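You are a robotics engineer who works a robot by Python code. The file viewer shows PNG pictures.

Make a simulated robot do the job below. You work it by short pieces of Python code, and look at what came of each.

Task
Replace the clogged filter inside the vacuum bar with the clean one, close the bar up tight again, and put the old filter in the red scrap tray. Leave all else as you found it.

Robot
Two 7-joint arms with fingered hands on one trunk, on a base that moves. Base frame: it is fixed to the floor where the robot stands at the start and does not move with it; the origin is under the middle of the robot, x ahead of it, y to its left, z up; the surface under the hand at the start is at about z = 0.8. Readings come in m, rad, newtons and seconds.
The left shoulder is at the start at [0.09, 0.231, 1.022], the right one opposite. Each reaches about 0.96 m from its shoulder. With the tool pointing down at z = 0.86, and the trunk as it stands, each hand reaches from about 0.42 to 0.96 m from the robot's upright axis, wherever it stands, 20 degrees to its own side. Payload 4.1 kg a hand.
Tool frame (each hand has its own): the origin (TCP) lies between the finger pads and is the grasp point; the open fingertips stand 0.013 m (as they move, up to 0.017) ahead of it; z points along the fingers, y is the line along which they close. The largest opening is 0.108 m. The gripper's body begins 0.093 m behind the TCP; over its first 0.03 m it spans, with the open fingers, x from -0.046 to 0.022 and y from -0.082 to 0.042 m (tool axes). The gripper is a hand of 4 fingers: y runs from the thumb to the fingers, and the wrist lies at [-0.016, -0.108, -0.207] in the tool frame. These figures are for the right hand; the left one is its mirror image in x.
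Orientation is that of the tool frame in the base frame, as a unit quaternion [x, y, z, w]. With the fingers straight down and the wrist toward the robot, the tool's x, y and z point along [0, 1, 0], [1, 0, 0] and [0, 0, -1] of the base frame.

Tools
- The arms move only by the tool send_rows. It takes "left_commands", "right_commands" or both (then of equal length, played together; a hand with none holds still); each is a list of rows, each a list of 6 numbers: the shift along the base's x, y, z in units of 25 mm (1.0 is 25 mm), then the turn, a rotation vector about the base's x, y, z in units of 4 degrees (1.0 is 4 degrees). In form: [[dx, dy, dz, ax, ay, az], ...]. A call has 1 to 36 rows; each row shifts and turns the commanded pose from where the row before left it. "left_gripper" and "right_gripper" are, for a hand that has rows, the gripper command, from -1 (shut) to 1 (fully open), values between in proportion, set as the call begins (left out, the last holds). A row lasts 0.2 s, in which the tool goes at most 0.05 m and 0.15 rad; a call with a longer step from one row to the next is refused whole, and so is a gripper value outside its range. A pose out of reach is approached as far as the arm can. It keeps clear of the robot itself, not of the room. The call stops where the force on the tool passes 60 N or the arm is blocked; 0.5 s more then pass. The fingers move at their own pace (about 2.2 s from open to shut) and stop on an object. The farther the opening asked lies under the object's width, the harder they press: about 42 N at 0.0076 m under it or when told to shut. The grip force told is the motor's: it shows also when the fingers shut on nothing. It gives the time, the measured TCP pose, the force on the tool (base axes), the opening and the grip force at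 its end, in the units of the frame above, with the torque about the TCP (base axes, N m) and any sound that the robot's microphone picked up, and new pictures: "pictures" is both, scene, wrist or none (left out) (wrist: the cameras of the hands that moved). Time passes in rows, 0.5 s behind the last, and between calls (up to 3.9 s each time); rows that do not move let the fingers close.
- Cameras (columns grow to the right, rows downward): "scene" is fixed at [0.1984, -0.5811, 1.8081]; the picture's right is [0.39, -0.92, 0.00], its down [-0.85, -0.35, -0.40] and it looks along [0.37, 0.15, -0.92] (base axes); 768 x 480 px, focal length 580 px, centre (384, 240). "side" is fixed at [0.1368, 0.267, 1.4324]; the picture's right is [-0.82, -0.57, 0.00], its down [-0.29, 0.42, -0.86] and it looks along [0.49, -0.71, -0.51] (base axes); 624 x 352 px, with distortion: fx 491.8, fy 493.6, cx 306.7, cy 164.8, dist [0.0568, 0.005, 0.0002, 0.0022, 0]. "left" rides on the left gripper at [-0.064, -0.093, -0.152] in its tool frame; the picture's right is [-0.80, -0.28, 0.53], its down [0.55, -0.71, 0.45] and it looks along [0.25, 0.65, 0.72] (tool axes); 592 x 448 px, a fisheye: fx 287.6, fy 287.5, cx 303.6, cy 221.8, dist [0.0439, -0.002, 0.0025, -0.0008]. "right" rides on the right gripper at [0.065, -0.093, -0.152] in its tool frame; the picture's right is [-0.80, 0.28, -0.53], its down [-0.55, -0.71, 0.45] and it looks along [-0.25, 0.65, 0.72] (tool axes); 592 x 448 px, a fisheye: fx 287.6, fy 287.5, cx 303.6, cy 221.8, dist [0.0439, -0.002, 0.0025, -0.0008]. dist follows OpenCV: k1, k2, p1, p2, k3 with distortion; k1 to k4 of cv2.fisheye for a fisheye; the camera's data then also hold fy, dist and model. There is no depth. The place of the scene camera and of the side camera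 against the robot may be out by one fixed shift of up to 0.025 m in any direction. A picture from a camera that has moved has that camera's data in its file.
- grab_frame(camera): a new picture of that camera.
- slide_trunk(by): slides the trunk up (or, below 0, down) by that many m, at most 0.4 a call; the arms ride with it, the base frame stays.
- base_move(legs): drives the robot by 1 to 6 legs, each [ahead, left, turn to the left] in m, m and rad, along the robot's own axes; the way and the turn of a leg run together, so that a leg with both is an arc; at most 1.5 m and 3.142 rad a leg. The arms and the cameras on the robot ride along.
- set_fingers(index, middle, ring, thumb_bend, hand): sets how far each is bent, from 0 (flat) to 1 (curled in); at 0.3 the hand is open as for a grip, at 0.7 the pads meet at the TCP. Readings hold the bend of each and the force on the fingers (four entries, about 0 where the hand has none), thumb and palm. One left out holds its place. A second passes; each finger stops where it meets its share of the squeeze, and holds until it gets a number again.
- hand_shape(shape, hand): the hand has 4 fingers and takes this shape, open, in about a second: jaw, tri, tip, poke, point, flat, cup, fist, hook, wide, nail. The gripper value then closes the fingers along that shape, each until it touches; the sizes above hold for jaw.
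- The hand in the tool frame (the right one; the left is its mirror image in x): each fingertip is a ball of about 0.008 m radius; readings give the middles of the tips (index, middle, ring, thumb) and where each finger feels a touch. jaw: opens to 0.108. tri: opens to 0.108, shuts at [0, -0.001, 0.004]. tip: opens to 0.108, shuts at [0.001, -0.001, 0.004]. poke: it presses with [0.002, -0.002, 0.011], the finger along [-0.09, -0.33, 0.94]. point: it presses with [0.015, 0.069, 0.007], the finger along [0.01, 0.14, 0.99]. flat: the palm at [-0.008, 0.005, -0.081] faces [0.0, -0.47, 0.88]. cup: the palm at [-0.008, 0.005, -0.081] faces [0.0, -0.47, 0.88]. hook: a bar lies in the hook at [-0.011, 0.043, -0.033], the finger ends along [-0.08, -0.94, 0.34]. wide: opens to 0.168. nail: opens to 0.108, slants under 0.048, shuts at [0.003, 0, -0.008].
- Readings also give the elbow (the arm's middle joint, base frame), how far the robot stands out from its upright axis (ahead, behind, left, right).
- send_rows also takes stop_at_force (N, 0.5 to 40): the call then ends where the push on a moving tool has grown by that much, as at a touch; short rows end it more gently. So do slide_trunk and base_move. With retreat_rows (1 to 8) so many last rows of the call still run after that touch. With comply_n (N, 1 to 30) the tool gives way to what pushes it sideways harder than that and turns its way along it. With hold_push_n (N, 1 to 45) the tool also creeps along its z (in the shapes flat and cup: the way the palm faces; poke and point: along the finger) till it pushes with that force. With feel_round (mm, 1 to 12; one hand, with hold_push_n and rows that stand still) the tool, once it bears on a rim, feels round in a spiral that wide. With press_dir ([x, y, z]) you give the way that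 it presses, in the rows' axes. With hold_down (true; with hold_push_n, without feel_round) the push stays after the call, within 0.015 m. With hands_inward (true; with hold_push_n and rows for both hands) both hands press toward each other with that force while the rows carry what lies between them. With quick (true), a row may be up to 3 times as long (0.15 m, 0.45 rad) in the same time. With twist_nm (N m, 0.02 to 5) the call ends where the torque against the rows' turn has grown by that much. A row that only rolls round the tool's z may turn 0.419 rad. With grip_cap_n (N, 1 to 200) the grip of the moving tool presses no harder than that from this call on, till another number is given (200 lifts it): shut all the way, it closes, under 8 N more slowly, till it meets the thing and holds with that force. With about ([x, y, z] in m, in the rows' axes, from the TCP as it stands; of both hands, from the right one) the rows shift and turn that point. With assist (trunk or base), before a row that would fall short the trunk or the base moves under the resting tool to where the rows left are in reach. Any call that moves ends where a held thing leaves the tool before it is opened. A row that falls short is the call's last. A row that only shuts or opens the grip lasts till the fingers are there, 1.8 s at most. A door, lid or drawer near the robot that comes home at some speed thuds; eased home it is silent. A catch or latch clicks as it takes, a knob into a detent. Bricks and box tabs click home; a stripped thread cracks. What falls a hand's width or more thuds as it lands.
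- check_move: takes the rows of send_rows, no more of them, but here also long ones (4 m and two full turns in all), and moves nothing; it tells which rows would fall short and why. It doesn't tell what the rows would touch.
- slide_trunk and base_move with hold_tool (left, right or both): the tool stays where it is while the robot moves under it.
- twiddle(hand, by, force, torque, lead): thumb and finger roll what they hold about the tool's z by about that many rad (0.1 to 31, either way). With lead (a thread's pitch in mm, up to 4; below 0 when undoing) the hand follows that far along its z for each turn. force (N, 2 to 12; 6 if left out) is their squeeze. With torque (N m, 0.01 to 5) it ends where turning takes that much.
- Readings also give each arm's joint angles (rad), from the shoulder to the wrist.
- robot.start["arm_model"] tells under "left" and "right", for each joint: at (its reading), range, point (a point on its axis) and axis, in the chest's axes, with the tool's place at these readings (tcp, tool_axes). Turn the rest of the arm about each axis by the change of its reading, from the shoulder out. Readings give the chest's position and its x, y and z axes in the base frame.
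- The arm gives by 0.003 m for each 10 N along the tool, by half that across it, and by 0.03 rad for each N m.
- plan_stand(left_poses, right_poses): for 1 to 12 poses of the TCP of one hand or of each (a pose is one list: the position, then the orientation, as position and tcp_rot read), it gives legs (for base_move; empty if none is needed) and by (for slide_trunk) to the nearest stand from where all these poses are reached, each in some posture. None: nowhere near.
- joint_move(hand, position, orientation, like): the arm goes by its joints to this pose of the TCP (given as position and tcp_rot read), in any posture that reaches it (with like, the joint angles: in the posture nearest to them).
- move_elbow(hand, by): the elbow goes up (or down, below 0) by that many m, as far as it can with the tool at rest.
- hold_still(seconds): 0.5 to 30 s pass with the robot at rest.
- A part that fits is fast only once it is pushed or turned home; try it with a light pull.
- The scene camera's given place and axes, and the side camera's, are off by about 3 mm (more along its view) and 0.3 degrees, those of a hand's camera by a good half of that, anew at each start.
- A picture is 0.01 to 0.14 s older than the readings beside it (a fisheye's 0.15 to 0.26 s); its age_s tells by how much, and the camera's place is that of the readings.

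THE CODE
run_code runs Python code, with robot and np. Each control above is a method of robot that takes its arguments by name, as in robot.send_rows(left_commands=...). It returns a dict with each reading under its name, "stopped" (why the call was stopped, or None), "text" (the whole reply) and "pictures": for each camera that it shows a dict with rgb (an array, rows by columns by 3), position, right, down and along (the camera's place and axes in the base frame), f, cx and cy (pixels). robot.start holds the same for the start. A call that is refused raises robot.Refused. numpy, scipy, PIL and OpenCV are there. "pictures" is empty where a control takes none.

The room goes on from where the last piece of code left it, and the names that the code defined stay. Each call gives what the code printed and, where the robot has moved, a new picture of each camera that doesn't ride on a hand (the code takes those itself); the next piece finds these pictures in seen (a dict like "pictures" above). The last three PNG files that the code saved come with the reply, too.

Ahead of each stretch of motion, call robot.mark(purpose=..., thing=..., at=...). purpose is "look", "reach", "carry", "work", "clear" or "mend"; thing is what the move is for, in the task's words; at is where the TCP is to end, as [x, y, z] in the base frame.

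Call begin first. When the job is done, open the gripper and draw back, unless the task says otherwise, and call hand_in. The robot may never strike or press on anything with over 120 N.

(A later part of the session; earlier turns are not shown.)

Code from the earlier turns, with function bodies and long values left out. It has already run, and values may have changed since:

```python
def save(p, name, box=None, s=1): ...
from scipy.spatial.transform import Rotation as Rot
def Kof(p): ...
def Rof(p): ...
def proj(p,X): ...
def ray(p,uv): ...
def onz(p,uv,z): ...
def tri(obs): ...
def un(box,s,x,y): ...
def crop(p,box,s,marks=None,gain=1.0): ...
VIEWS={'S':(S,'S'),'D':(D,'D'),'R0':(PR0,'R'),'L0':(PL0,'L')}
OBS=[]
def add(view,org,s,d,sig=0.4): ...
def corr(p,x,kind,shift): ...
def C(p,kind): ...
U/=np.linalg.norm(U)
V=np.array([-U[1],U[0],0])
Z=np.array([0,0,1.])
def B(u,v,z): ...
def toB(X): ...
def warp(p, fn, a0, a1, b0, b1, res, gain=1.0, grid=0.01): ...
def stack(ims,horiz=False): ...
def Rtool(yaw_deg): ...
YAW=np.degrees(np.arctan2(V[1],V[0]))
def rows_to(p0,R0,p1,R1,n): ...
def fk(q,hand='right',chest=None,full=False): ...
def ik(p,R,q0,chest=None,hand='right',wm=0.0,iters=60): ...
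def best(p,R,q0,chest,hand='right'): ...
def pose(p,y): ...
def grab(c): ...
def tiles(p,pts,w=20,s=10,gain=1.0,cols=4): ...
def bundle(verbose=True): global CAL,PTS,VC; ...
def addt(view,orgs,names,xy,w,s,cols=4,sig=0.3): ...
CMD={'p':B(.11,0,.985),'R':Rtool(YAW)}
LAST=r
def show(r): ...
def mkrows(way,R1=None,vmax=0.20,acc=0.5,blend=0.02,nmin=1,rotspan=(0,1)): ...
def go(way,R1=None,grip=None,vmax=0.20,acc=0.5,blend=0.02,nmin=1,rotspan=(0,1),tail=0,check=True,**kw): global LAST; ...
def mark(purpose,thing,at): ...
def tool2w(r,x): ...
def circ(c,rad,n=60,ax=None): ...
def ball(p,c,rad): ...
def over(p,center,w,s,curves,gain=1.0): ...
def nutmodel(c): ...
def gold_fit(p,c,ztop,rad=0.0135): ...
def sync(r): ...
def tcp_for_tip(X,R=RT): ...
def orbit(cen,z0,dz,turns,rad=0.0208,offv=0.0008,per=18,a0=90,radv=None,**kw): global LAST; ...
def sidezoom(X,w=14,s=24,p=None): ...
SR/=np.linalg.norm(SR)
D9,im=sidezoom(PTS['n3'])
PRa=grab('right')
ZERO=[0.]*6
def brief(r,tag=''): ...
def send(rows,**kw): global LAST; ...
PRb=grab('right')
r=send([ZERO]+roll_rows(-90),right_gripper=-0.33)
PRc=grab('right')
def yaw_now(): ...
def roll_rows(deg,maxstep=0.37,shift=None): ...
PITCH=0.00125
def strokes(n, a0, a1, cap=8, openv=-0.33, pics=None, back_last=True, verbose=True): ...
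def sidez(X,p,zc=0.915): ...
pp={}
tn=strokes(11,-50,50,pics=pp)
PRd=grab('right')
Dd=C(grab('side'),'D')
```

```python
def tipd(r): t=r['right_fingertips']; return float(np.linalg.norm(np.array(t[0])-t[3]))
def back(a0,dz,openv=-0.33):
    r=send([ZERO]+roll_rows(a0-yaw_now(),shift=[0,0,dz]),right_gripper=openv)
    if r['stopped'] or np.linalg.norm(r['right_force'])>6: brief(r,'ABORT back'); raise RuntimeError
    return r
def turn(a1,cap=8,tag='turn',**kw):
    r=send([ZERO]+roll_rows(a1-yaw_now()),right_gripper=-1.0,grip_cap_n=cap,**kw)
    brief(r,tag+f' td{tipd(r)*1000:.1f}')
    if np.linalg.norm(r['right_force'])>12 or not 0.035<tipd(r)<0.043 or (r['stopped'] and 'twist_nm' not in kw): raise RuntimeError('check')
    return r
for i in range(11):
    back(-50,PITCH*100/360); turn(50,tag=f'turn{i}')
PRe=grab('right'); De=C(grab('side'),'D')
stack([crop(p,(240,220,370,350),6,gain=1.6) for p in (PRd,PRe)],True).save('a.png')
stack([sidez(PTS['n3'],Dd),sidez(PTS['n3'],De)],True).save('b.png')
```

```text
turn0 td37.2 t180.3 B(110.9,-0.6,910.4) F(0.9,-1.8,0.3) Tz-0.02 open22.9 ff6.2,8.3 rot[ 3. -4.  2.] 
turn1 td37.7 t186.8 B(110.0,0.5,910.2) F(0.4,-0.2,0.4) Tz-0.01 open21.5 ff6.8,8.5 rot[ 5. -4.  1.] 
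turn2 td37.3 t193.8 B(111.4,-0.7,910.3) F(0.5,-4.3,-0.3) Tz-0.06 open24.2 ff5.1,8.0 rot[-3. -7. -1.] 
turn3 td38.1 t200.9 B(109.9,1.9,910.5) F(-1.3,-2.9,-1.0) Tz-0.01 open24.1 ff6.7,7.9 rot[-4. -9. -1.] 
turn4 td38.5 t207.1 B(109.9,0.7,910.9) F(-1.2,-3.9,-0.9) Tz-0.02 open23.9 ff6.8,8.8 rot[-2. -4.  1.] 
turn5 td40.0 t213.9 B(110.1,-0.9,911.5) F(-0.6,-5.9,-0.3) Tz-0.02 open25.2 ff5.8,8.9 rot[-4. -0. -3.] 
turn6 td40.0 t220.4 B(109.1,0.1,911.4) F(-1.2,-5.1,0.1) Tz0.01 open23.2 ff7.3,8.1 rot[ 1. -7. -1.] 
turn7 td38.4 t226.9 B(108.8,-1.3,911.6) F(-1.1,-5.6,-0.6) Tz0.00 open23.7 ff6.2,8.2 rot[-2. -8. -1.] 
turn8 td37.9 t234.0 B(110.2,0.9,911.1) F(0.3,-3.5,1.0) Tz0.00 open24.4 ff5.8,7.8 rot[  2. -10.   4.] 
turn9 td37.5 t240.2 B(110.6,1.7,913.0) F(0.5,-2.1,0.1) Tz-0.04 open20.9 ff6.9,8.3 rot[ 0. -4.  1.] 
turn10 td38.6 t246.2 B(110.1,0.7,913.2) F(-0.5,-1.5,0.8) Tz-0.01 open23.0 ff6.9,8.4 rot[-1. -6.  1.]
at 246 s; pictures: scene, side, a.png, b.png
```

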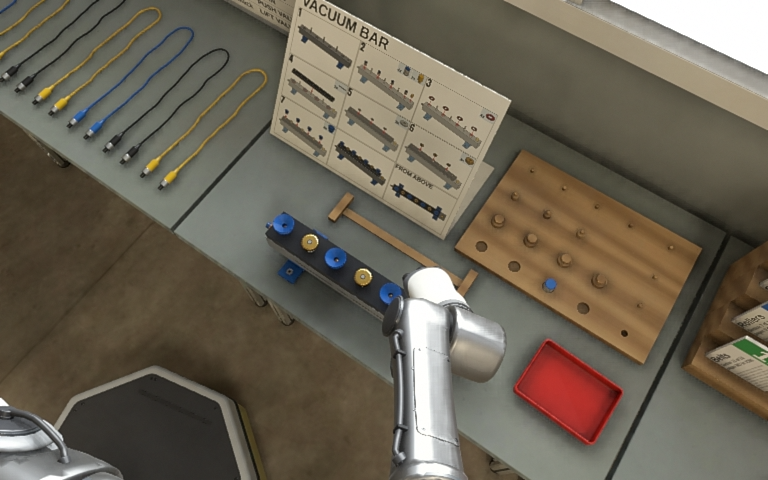

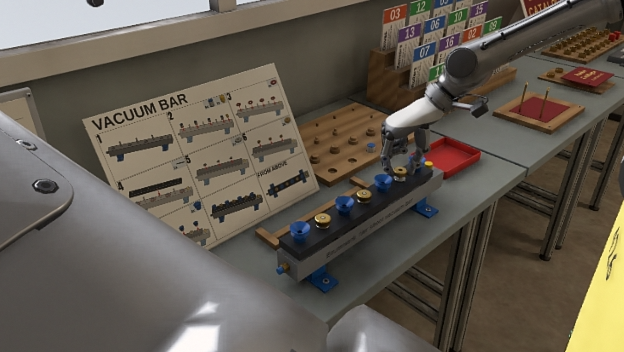

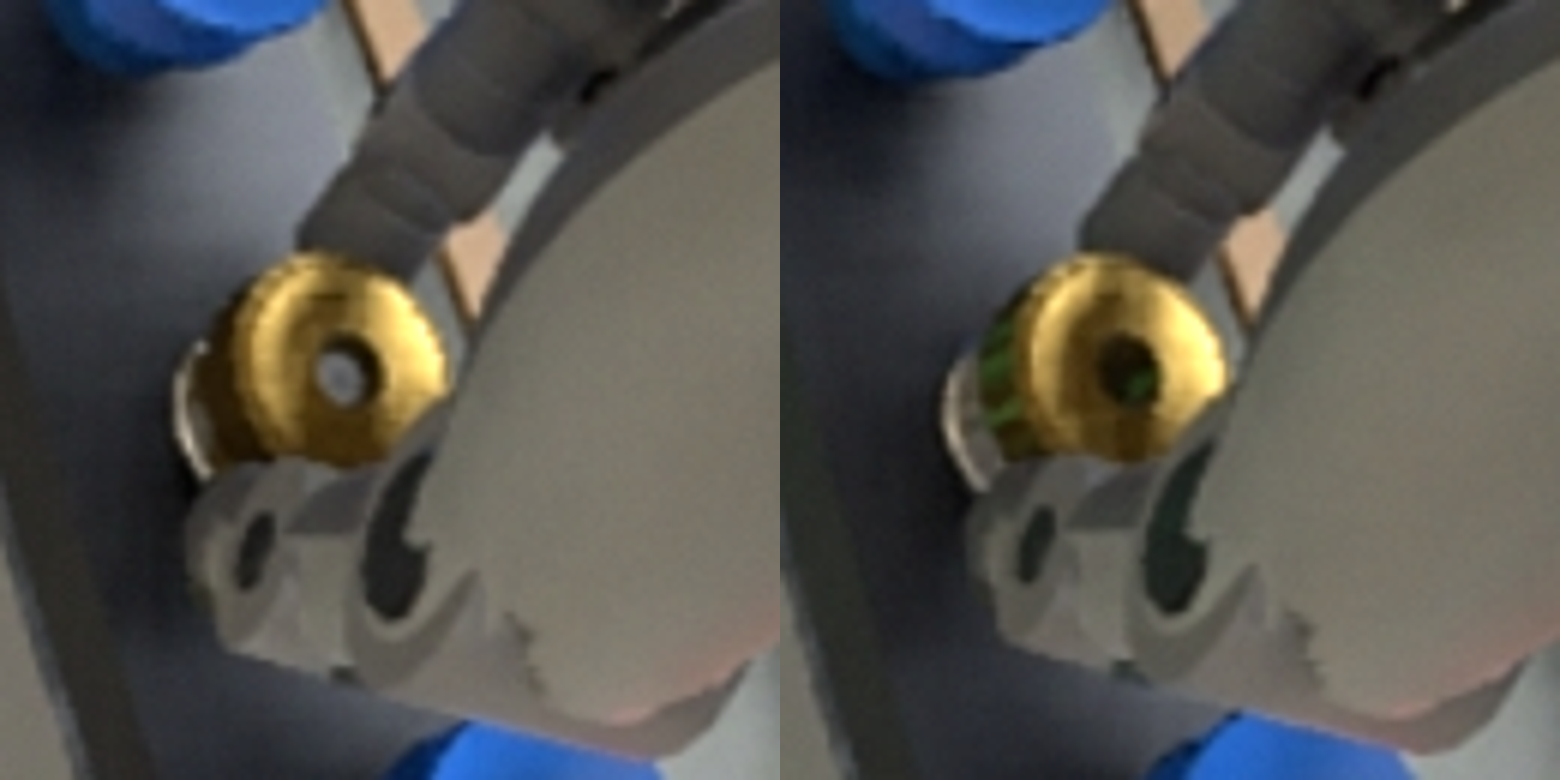

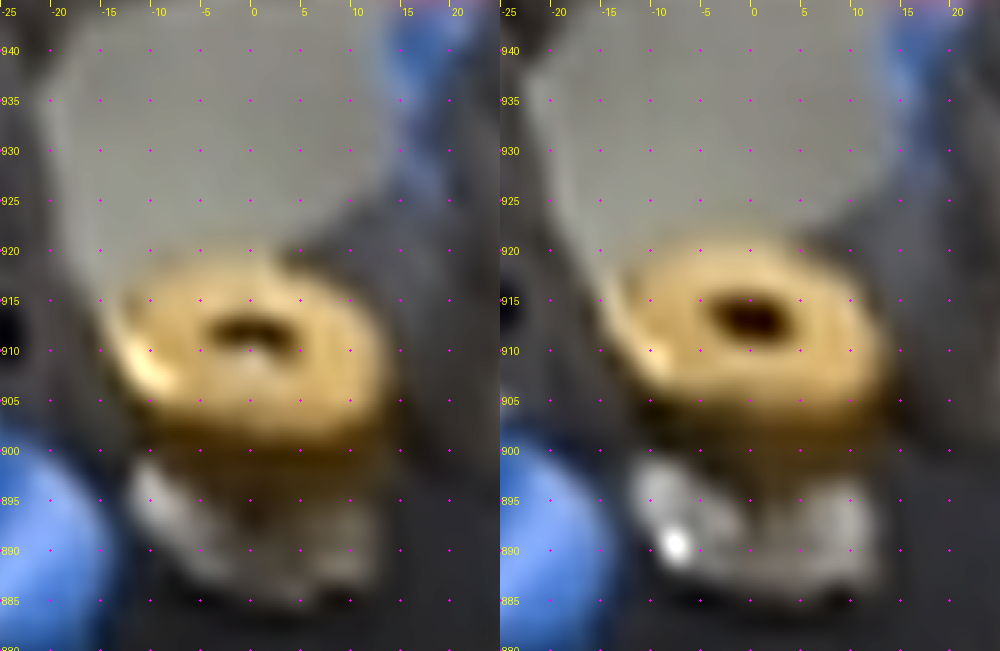

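```python
r=send([[0,0,0.04,0,0,0]]*3+[ZERO]*2,stop_at_force=5); show(r)
PRf=grab('right'); Df=C(grab('side'),'D')
stack([crop(p,(240,220,370,350),6,gain=1.6) for p in (PRe,PRf)],True).save('a.png')
stack([sidez(PTS['n3'],De),sidez(PTS['n3'],Df)],True).save('b.png')
```

```text
t 247.8 stop None | pos [ 0.4744 -0.5247  0.9161] B [ 0.1108 -0.0002  0.9161] | cmdB [0.1103 0.0008 0.9166] | F [-1.8, 0.4, -0.6] T [0.04, 0.03, 0.0] | open 0.0226 grip 7.7 [6.0, 0.1, 0.1, 0.1, 8.3, 0.1]
   q [0.365, 1.799, -0.866, 1.983, 2.04, -0.424, -0.654] tips [-0.0001, 0.0181, 0.004] [-0.0009, -0.0205, 0.0026] rotErr [ 0.1 -4.5  1.2]
   >> right_mean force: [-2.53, -0.35, -1.26]
   >> right_touch: [[0.0009, 0.0121, 0.0046], -, -, [-0.0011, -0.0136, 0.0034]]
   >> right joints allow a turn about the tool's z of: [0.0, -2.967]
at 248 s; pictures: scene, side, a.png, b.png
```

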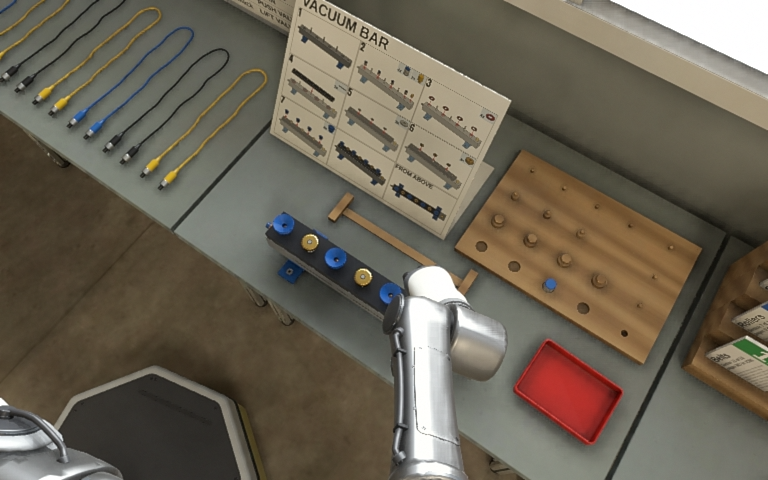

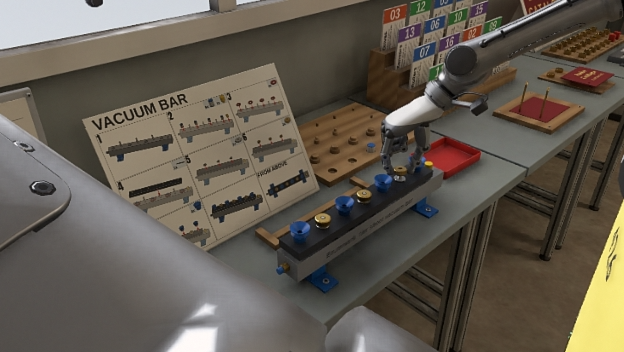

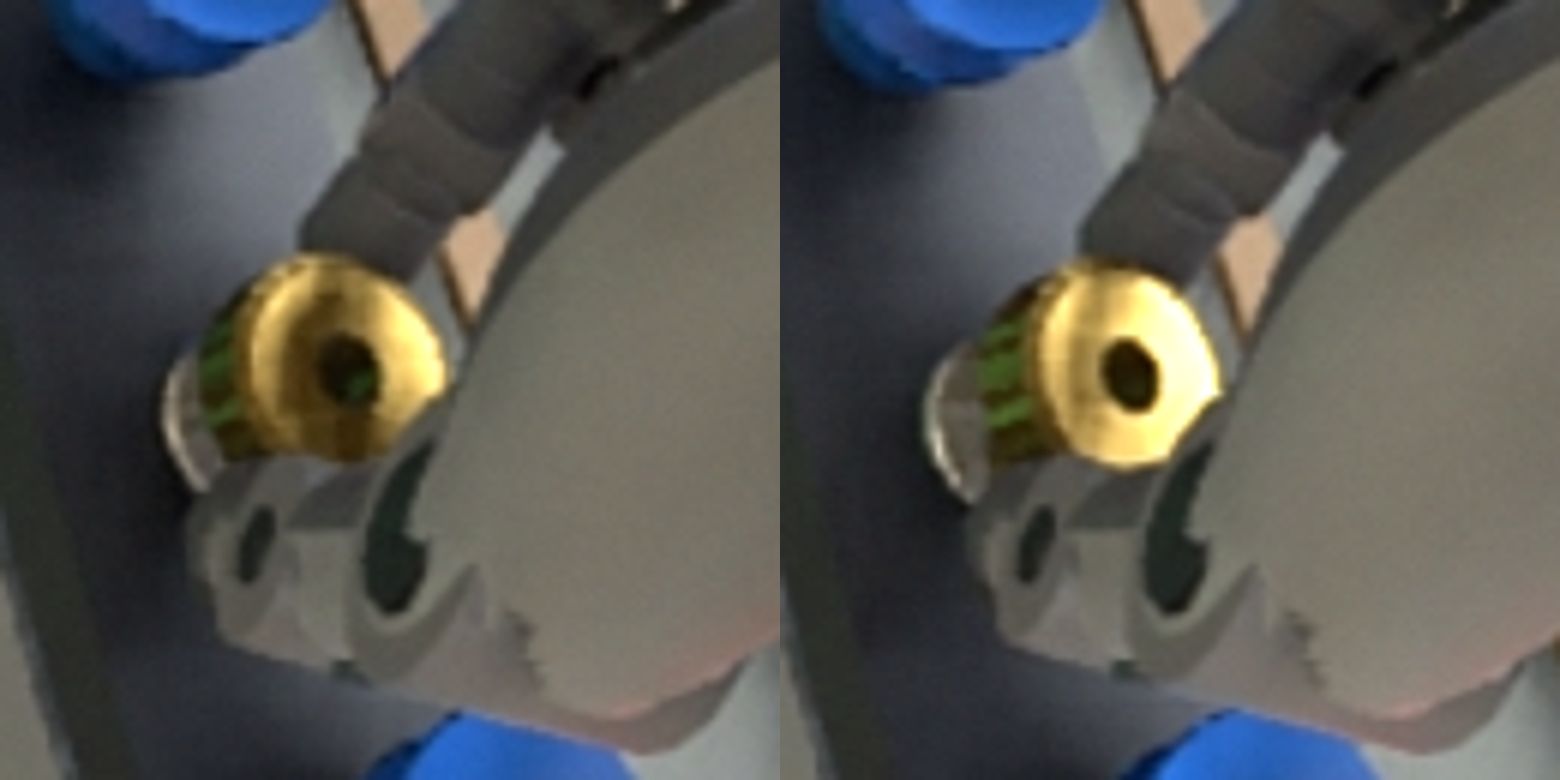

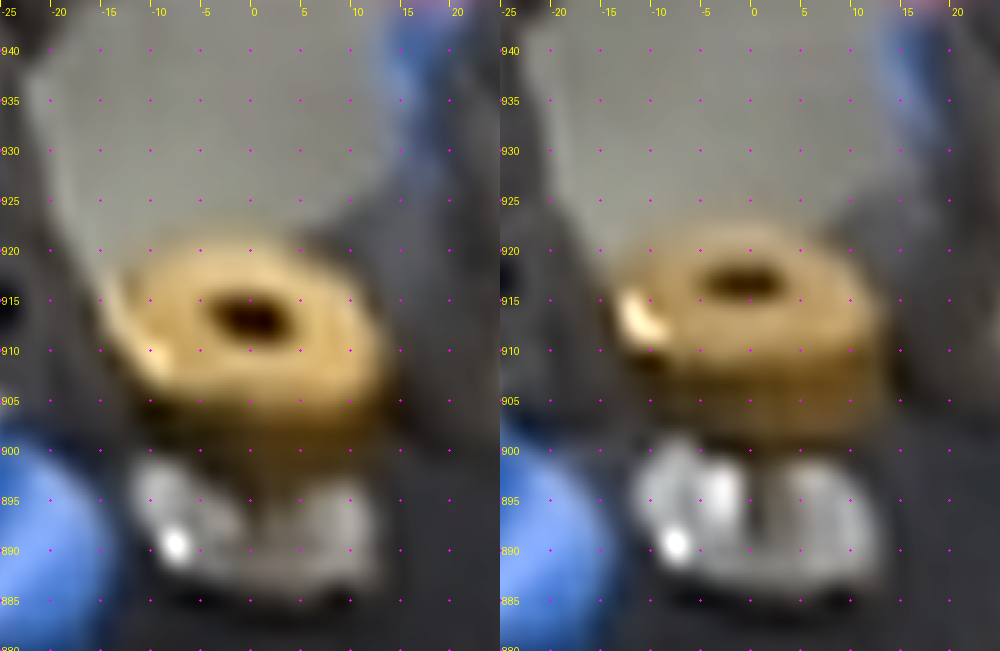

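```python
PARK3=B(0.25,0.10,0.80)
mark('carry','right thumb nut',PARK3+[0,0,0.011])
p=CMD['p'].copy()
r=go([p+[-0.0012,-0.0002,0.004],p+[-0.0012,-0.0002,0.035]],vmax=0.06,blend=0.002,nmin=5)
PRg=grab('right'); Dg=C(grab('side'),'D')
crop(PRg,(230,220,370,360),8,gain=1.6).save('a.png')
warp(Dg,lambda a,b:np.array([PTS['n3'][0],PTS['n3'][1],0])+a*SR+b*Z,-0.04,0.04,0.875,0.975,0.0001,1.5,grid=0.005).save('b.png')
```

```text
t 249.2 stop None | pos [ 0.474  -0.5244  0.9503] B [ 0.1106 -0.0007  0.9503] | cmdB [ 0.1107 -0.0003  0.9516] | F [-0.1, -0.2, -0.4] T [0.02, -0.01, 0.0] | open 0.022 grip 7.9 [7.5, 0.0, 0.0, 0.1, 7.6, 0.1]
   q [0.375, 1.868, -0.827, 2.007, 2.121, -0.457, -0.675] tips [0.0013, 0.0188, 0.0051] [-0.0011, -0.0194, 0.0035] rotErr [ 1.9 -5.3  1.2]
   >> right_touch: [[0.0013, 0.013, 0.0038], -, -, [-0.0009, -0.013, 0.0028]]
   >> right joints allow a turn about the tool's z of: [0.0, -2.967]
at 249 s; pictures: scene, side, a.png, b.png
```

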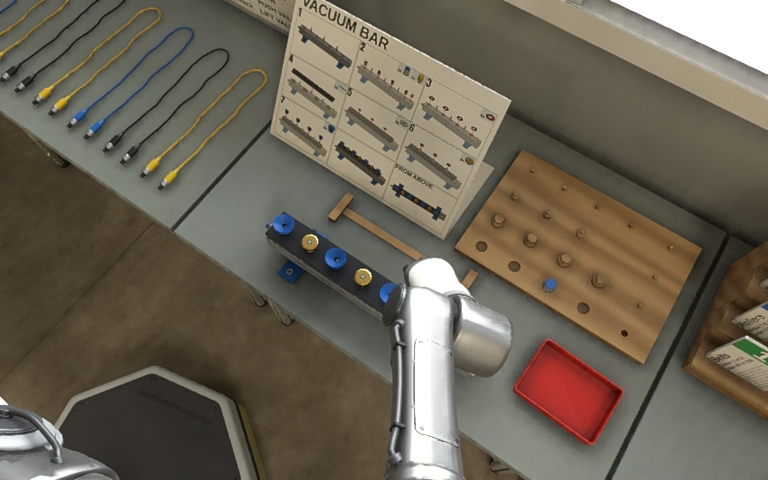

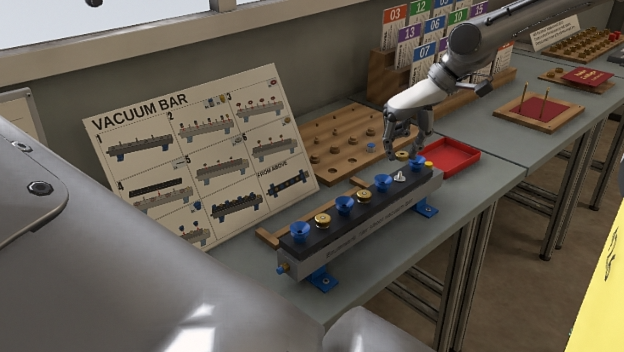

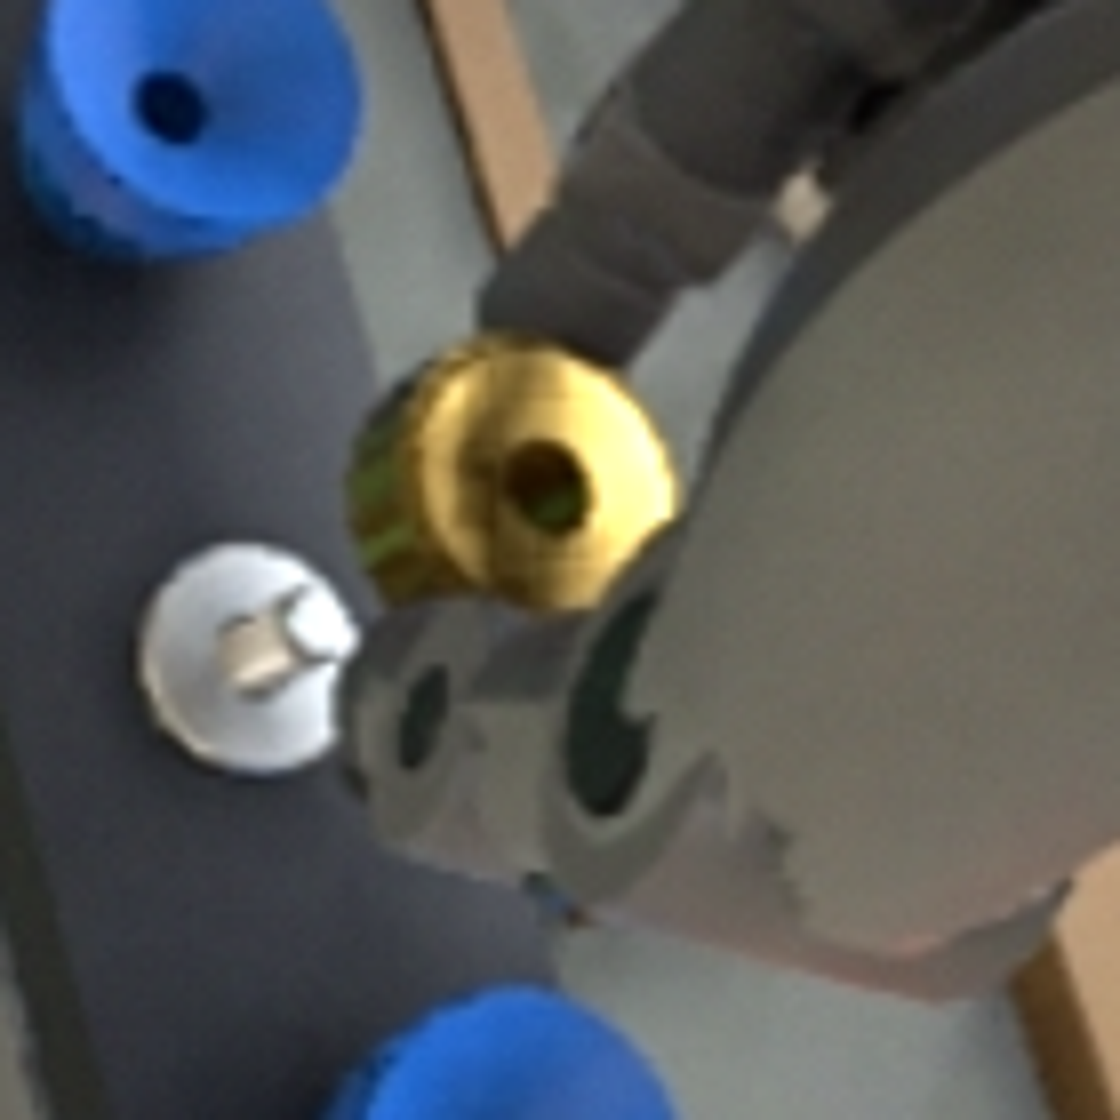

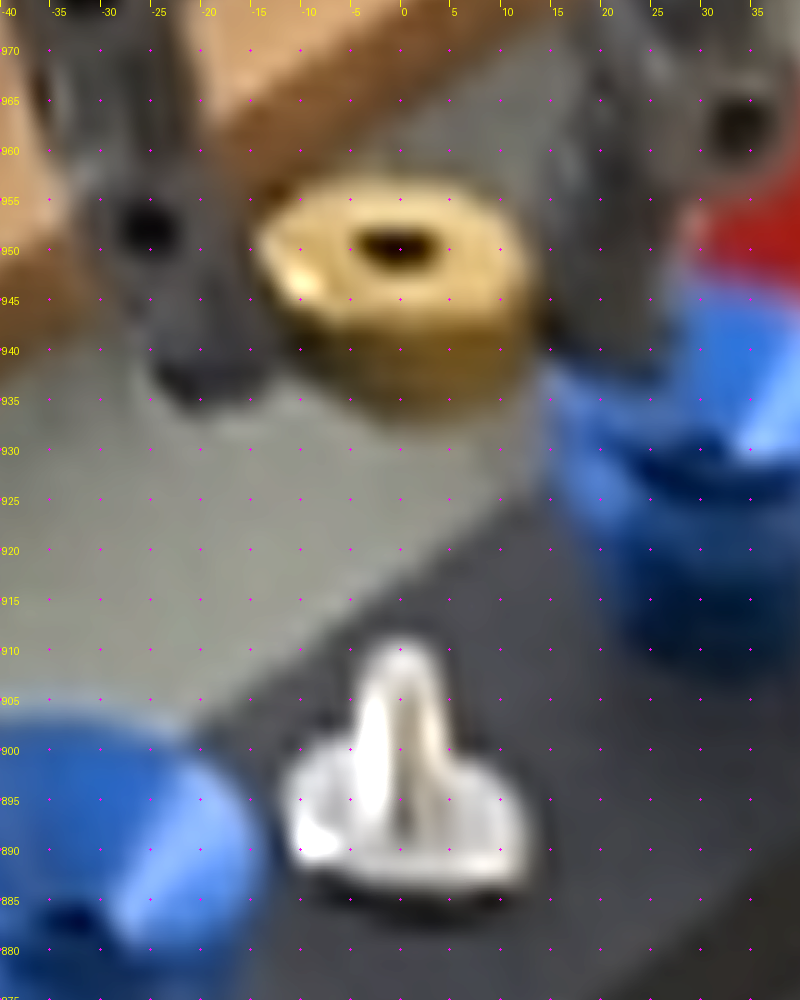

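```python
r=go([B(0.245,0.098,0.945),PARK3+[0,0,0.024]],Rtool(YAW+20),blend=0.06,rotspan=(0,0.7))
PRh=grab('right')
r=go([PARK3+[0,0,0.004]],vmax=0.02,stop_at_force=2.5)
PRi=grab('right')
stack([crop(p,(240,220,370,350),6,gain=1.6) for p in (PRh,PRi)],True).save('a.png')
```

```text
t 252.1 stop None | pos [ 0.5448 -0.681   0.8239] B [0.2497 0.1003 0.8239] | cmdB [0.25  0.1   0.824] | F [-0.2, -0.3, -0.8] T [0.01, -0.02, -0.01] | open 0.022 grip 8.4 [7.5, 0.1, 0.1, 0.0, 7.6, 0.0]
   q [0.412, 1.501, -0.934, 1.419, 1.841, -0.396, -0.339] tips [0.0013, 0.0188, 0.0051] [-0.0011, -0.0194, 0.0035] rotErr [-5.6 -0.4  4.5]
   >> right_touch: [[0.0016, 0.0146, 0.0047], -, -, [-0.0012, -0.0129, 0.0023]]
   >> right joints allow a turn about the tool's z of: [0.0, -0.873]
t 253.8 stop stopped in row 6 (right hand): the force on the tool changed by as much as was asked; the commanded pose now lies on the row's line, as far along as the tool got | pos [ 0.5456 -0.6809  0.8133] B [0.2494 0.1011 0.8133] | cmdB [0.2494 0.1011 0.8133] | F [-0.2, 0.0, 0.6] T [0.0, -0.03, 0.02] | open 0.0216 grip 7.9 [8.0, 0.1, 0.1, 0.0, 7.9, 0.0]
   q [0.405, 1.478, -0.93, 1.4, 1.838, -0.393, -0.351] tips [-0.0004, 0.0193, 0.0044] [-0.0015, -0.0196, 0.0034] rotErr [-5.6 -0.4  4.5]
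   >> right_touch: [[0.0013, 0.0135, 0.0047], -, -, [-0.0007, -0.0128, 0.0029]]
   >> right joints allow a turn about the tool's z of: [0.0, -0.873]
   >> stopped in row 6 (right hand): the force on the tool changed by as much as was asked; the commanded pose now lies on the row's line, as far along as the tool got
at 254 s; pictures: scene, side, a.png
```

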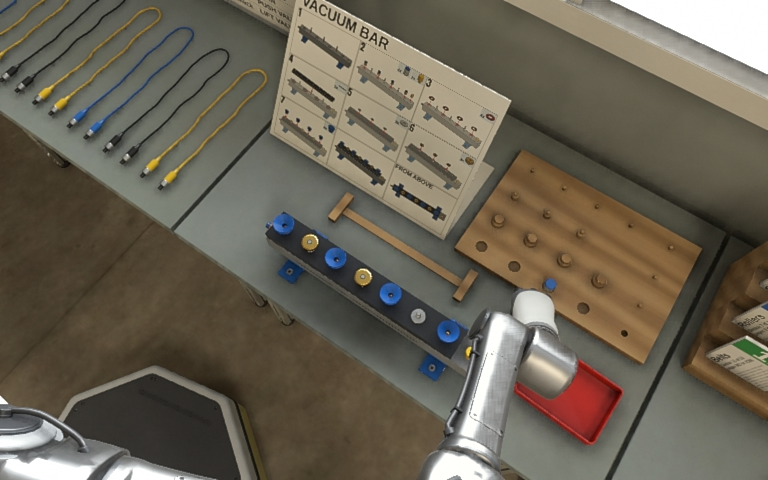

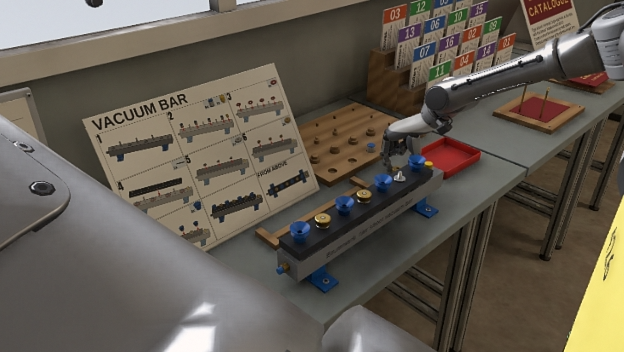

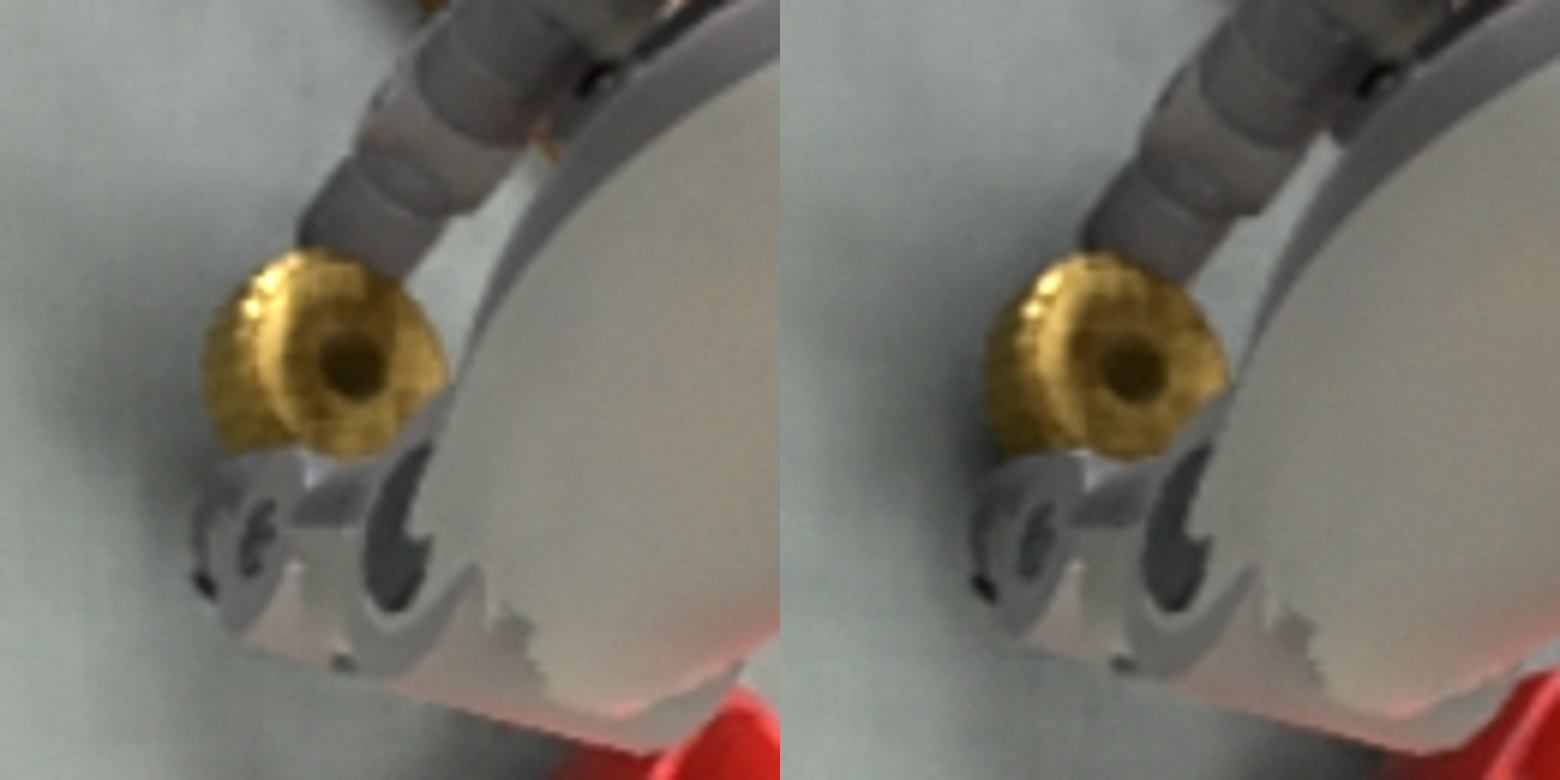

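```python
REL3=(CMD['p'].copy(),CMD['R'])
mark('clear','right thumb nut',CMD['p']+[0,0,0.02])
r=send([ZERO],right_gripper=-0.2); brief(r)
PRj=grab('right'); rj=r
c2=PTS['n2'].copy()
mark('reach','middle thumb nut',[c2[0],c2[1],0.906])
p=CMD['p'].copy()
r=go([p+[0,0,0.14],B(0,0,0.955),B(0,0,0.932)],Rtool(YAW-50),blend=0.06,rotspan=(0.25,0.9))
PRk=grab('right')
Rk=C(PRk,'R')
stack([crop(PRj,(240,220,370,350),5,gain=1.6),over(Rk,PTS['n2'],30,11,nutmodel(PTS['n2'])[:1],1.6)[0]],True).save('a.png'); save(PRk,'b.png',None,2)
```

```text
t255.5 B(249.3,101.0,813.6) F(-0.2,0.3,0.2) Tz-0.01 open42.5 ff0.0,0.0 rot[-6. -0.  5.] 
t 260.7 stop None | pos [ 0.4971 -0.4155  0.9327] B [-0.0007 -0.0001  0.9327] | cmdB [0.    0.    0.932] | F [0.1, -0.4, 0.0] T [0.02, -0.01, 0.01] | open 0.0424 grip 0.0 [0.1, 0.0, 0.0, 0.1, 0.0, 0.0]
   q [0.548, 1.321, -0.941, 2.37, 0.627, -1.819, 2.196] tips [0.0, 0.0283, 0.0046] [-0.0018, -0.0301, 0.0029] rotErr [-5.3 -3.4  0.2]
   >> right joints allow a turn about the tool's z of: [0.698, -1.571]
at 261 s; pictures: scene, side, a.png, b.png
```

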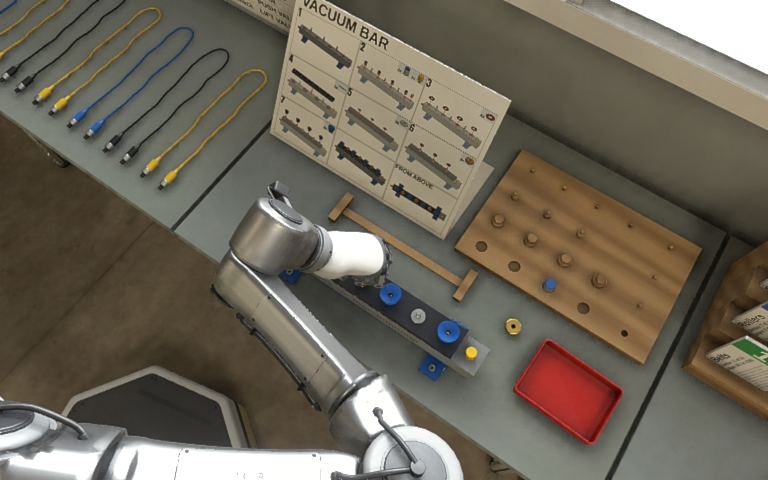

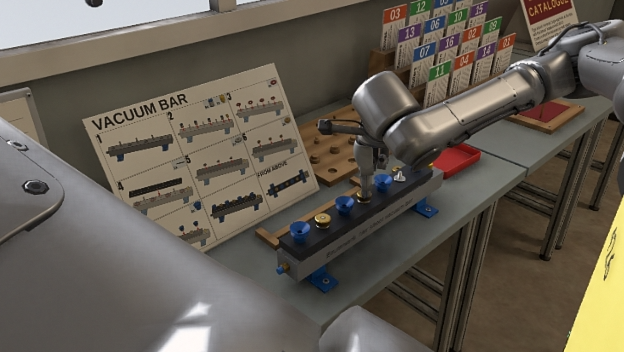

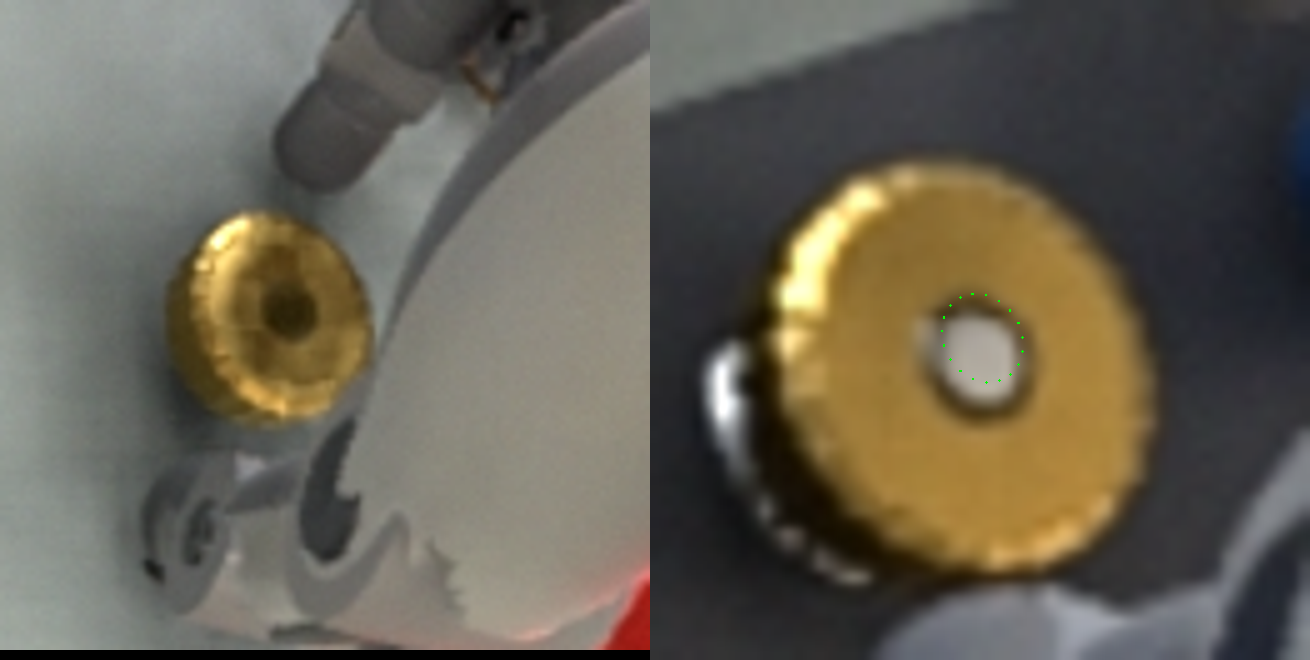

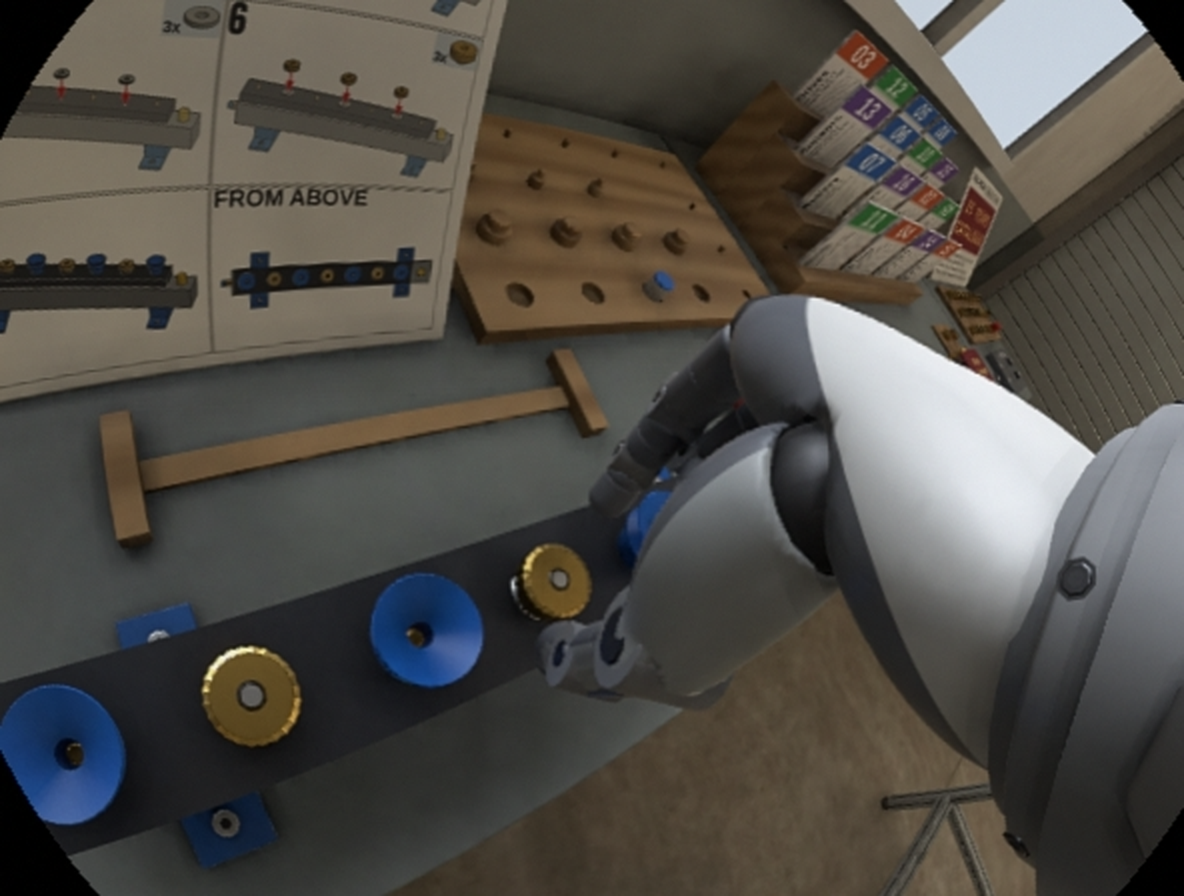

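```python
o=over(Rk,PTS['n2'],30,11,[])[1]
X=onz(Rk,un(o,11,980-650,356),PTS['n2'][2]); print('seen',toB(X),'rel',X-np.array(r['right_position']))
VIEWS['Rk']=(PRk,'R'); OBS.append(('Rk','n2',np.array(un(o,11,980-650,356)),0.3))
add('Rk',(0,0),2,dict(n1=(252,695),boltL=(226,823),h1=(520,294),h2=(594,293),h4=(702,293),filt=(663,279),inut=(462,51),iwash=(201,16),m1=(291,66),m2=(348,78),m3=(401,92)),0.5)
tgt=0.5*(X+ (CMD['p']+X-np.array(r['right_position']))); tgt[2]=0.9058; print(toB(tgt))
r=go([tgt],grip=-0.3,nmin=4)
mark('work','middle thumb nut',tgt)
r=send([ZERO]*3,right_gripper=-1.0,grip_cap_n=20); show(r)
PRl=grab('right')
for i in range(6):
    r=send([[0,0,0,0,0,0.5]]*4,twist_nm=0.1); brief(r,f'yaw{yaw_now():.1f}')
    if not r['stopped']: break
PRm=grab('right')
stack([crop(p,(240,220,370,350),6,gain=1.6) for p in (PRl,PRm)],True).save('a.png'); show(r)
```

```text
seen [-0.0009 -0.0014  0.909 ] rel [-0.0013  0.0005 -0.0237]
[-0.0005 -0.0014  0.9058]
t 261.9 stop None | pos [ 0.4968 -0.4154  0.9058] B [-0.0008 -0.0004  0.9058] | cmdB [-0.0005 -0.0014  0.9058] | F [0.4, -0.1, 1.0] T [-0.03, -0.01, -0.01] | open 0.038 grip 0.0 [0.0, 0.0, 0.0, 0.1, 0.1, 0.0]
   q [0.517, 1.286, -0.972, 2.332, 0.565, -1.792, 2.199] tips [0.0001, 0.0258, 0.0039] [-0.002, -0.0269, 0.0035] rotErr [-4.9  2.9  0.7]
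   >> right joints allow a turn about the tool's z of: [0.698, -1.571]
t 264.2 stop None | pos [ 0.4966 -0.4152  0.9055] B [-0.0009 -0.0006  0.9055] | cmdB [-0.0005 -0.0014  0.9058] | F [-0.1, -0.3, 0.1] T [-0.04, -0.04, 0.03] | open 0.0235 grip 20.4 [17.6, 0.0, 0.0, 0.0, 17.8, 0.0]
   q [0.515, 1.288, -0.972, 2.332, 0.564, -1.791, 2.197] tips [0.0004, 0.0214, 0.0036] [-0.0008, -0.0162, 0.0033] rotErr [-4.4  1.   2.6]
   >> right_mean force: [-0.07, 0.12, 0.23]
   >> right_touch: [[-0.0011, 0.0162, 0.0048], -, -, [0.0005, -0.0093, 0.0032]]
   >> right joints allow a turn about the tool's z of: [0.698, -1.571]
yaw-42.0 t265.5 B(-0.7,-2.2,906.5) F(1.2,1.1,-0.6) Tz-0.02 open23.4 ff18.7,17.0 rot[-4.  5. -2.] 
t 265.5 stop None | pos [ 0.495  -0.4151  0.9065] B [-0.0007 -0.0022  0.9065] | cmdB [-0.0005 -0.0014  0.9058] | F [0.8, -1.4, -0.6] T [0.0, -0.02, -0.02] | open 0.0234 grip 20.4 [18.7, 0.0, 0.0, 0.1, 17.0, 0.1]
   q [0.494, 1.332, -0.983, 2.349, 0.518, -1.686, 2.096] tips [-0.0006, 0.0219, 0.004] [-0.0002, -0.015, 0.0027] rotErr [-3.8  5.1 -1.5]
   >> right_touch: [[0.0002, 0.0179, 0.0048], -, -, [0.0005, -0.0095, 0.0032]]
   >> right joints allow a turn about the tool's z of: [0.873, -1.396]
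at 265 s; pictures: scene, side, a.png
```

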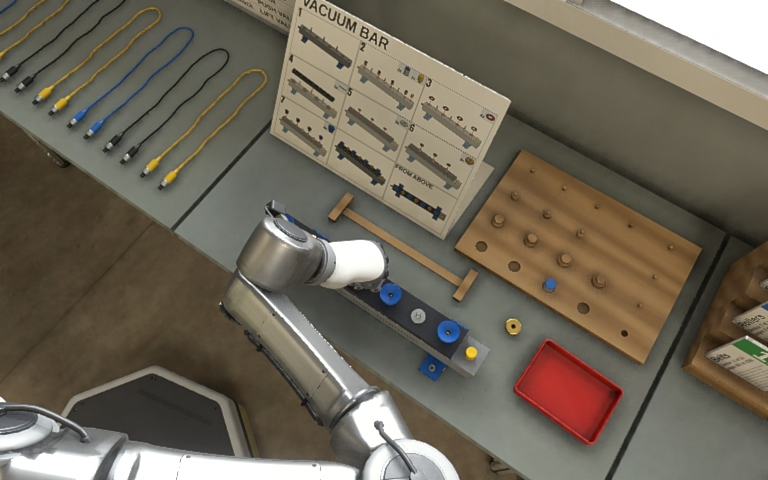

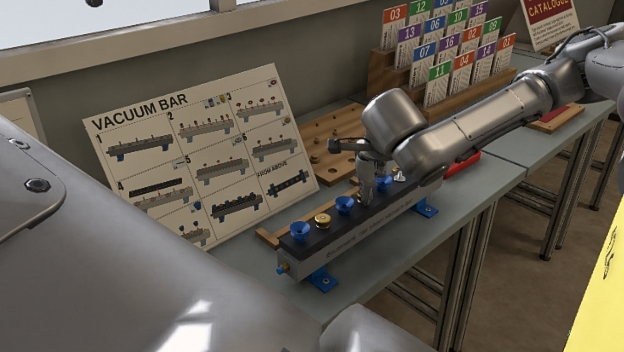

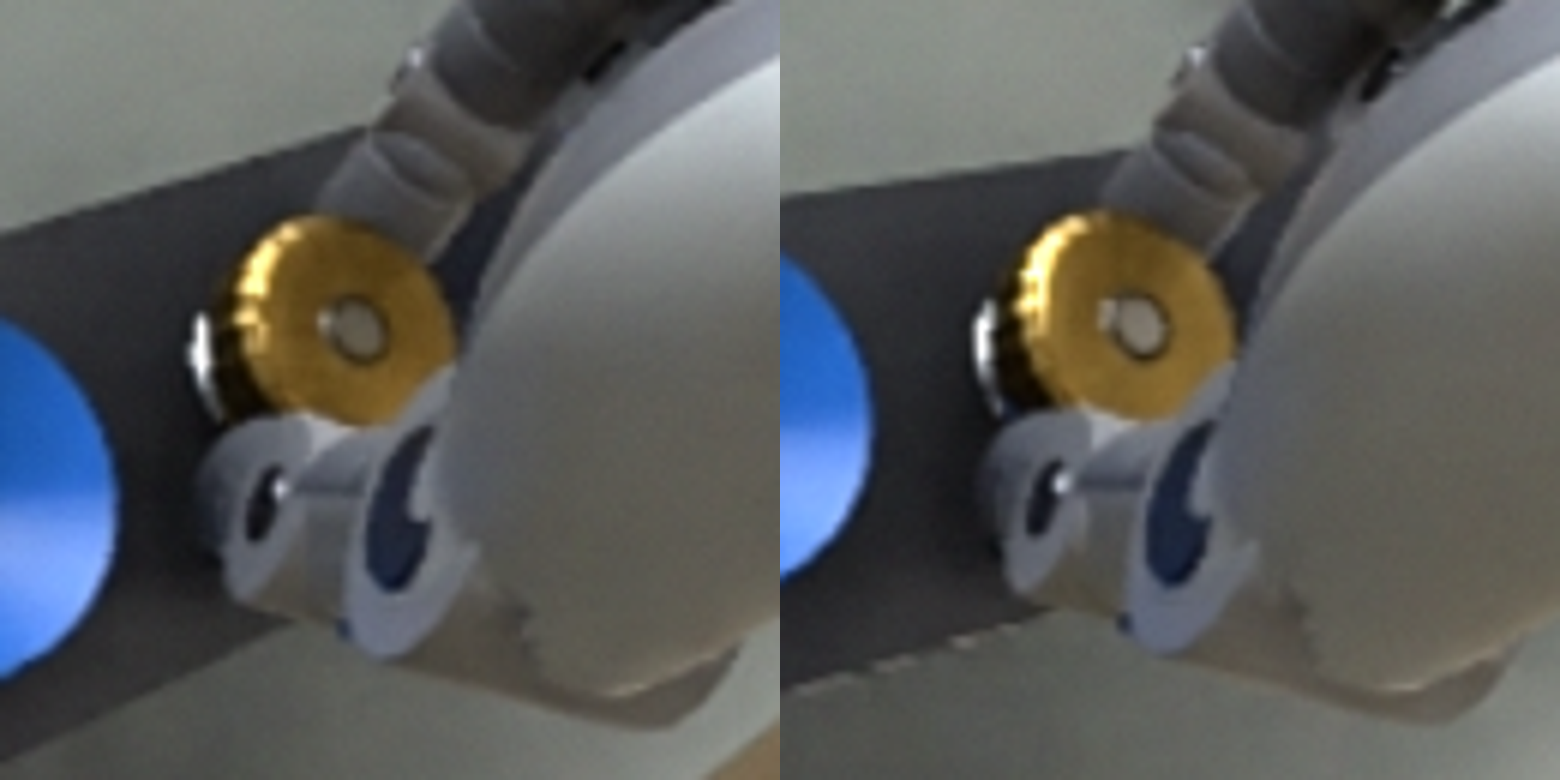

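```python
def w2tool(r,X): return Rot.from_quat(r['right_tcp_rot']).inv().apply(np.array(X)-np.array(r['right_position']))
Rm=C(PRm,'R'); X=onz(Rm,un((240,220),6,1140-780,326),PTS['n2'][2]); print('camera says (tool)',w2tool(r,X),'B',toB(X))
d=CMD['R'].apply([0,0.0028,0])
for i in range(6):
    rows=[list(np.r_[d/0.025/5*(i==0),0,0,0.75]) for k in range(5)]
    r=send([list(map(float,x)) for x in rows],twist_nm=0.1); brief(r,f'yaw{yaw_now():.1f}')
    if not r['stopped']: break
show(r)
```

```text
camera says (tool) [ 0.0011  0.0031 -0.0026] B [0.0005 0.0008 0.909 ]
yaw-27.0 t267.0 B(1.2,-1.5,906.1) F(-0.3,-3.3,-1.1) Tz-0.02 open23.4 ff15.9,19.5 rot[2. 5. 4.] 
t 267.0 stop None | pos [ 0.4953 -0.4171  0.9061] B [ 0.0012 -0.0015  0.9061] | cmdB [0.0013 0.0007 0.9058] | F [-3.2, 1.0, -1.1] T [-0.02, 0.06, -0.02] | open 0.0234 grip 20.3 [15.9, 0.0, 0.0, 0.0, 19.5, 0.0]
   q [0.466, 1.44, -1.012, 2.361, 0.445, -1.426, 1.908] tips [-0.0006, 0.0199, 0.0037] [0.0004, -0.0162, 0.0027] rotErr [1.9 5.3 4.4]
   >> right_touch: [[0.0, 0.0158, 0.0033], -, -, [-0.0013, -0.0125, 0.0034]]
   >> right joints allow a turn about the tool's z of: [1.222, -1.222]
at 267 s; pictures: scene, side
```

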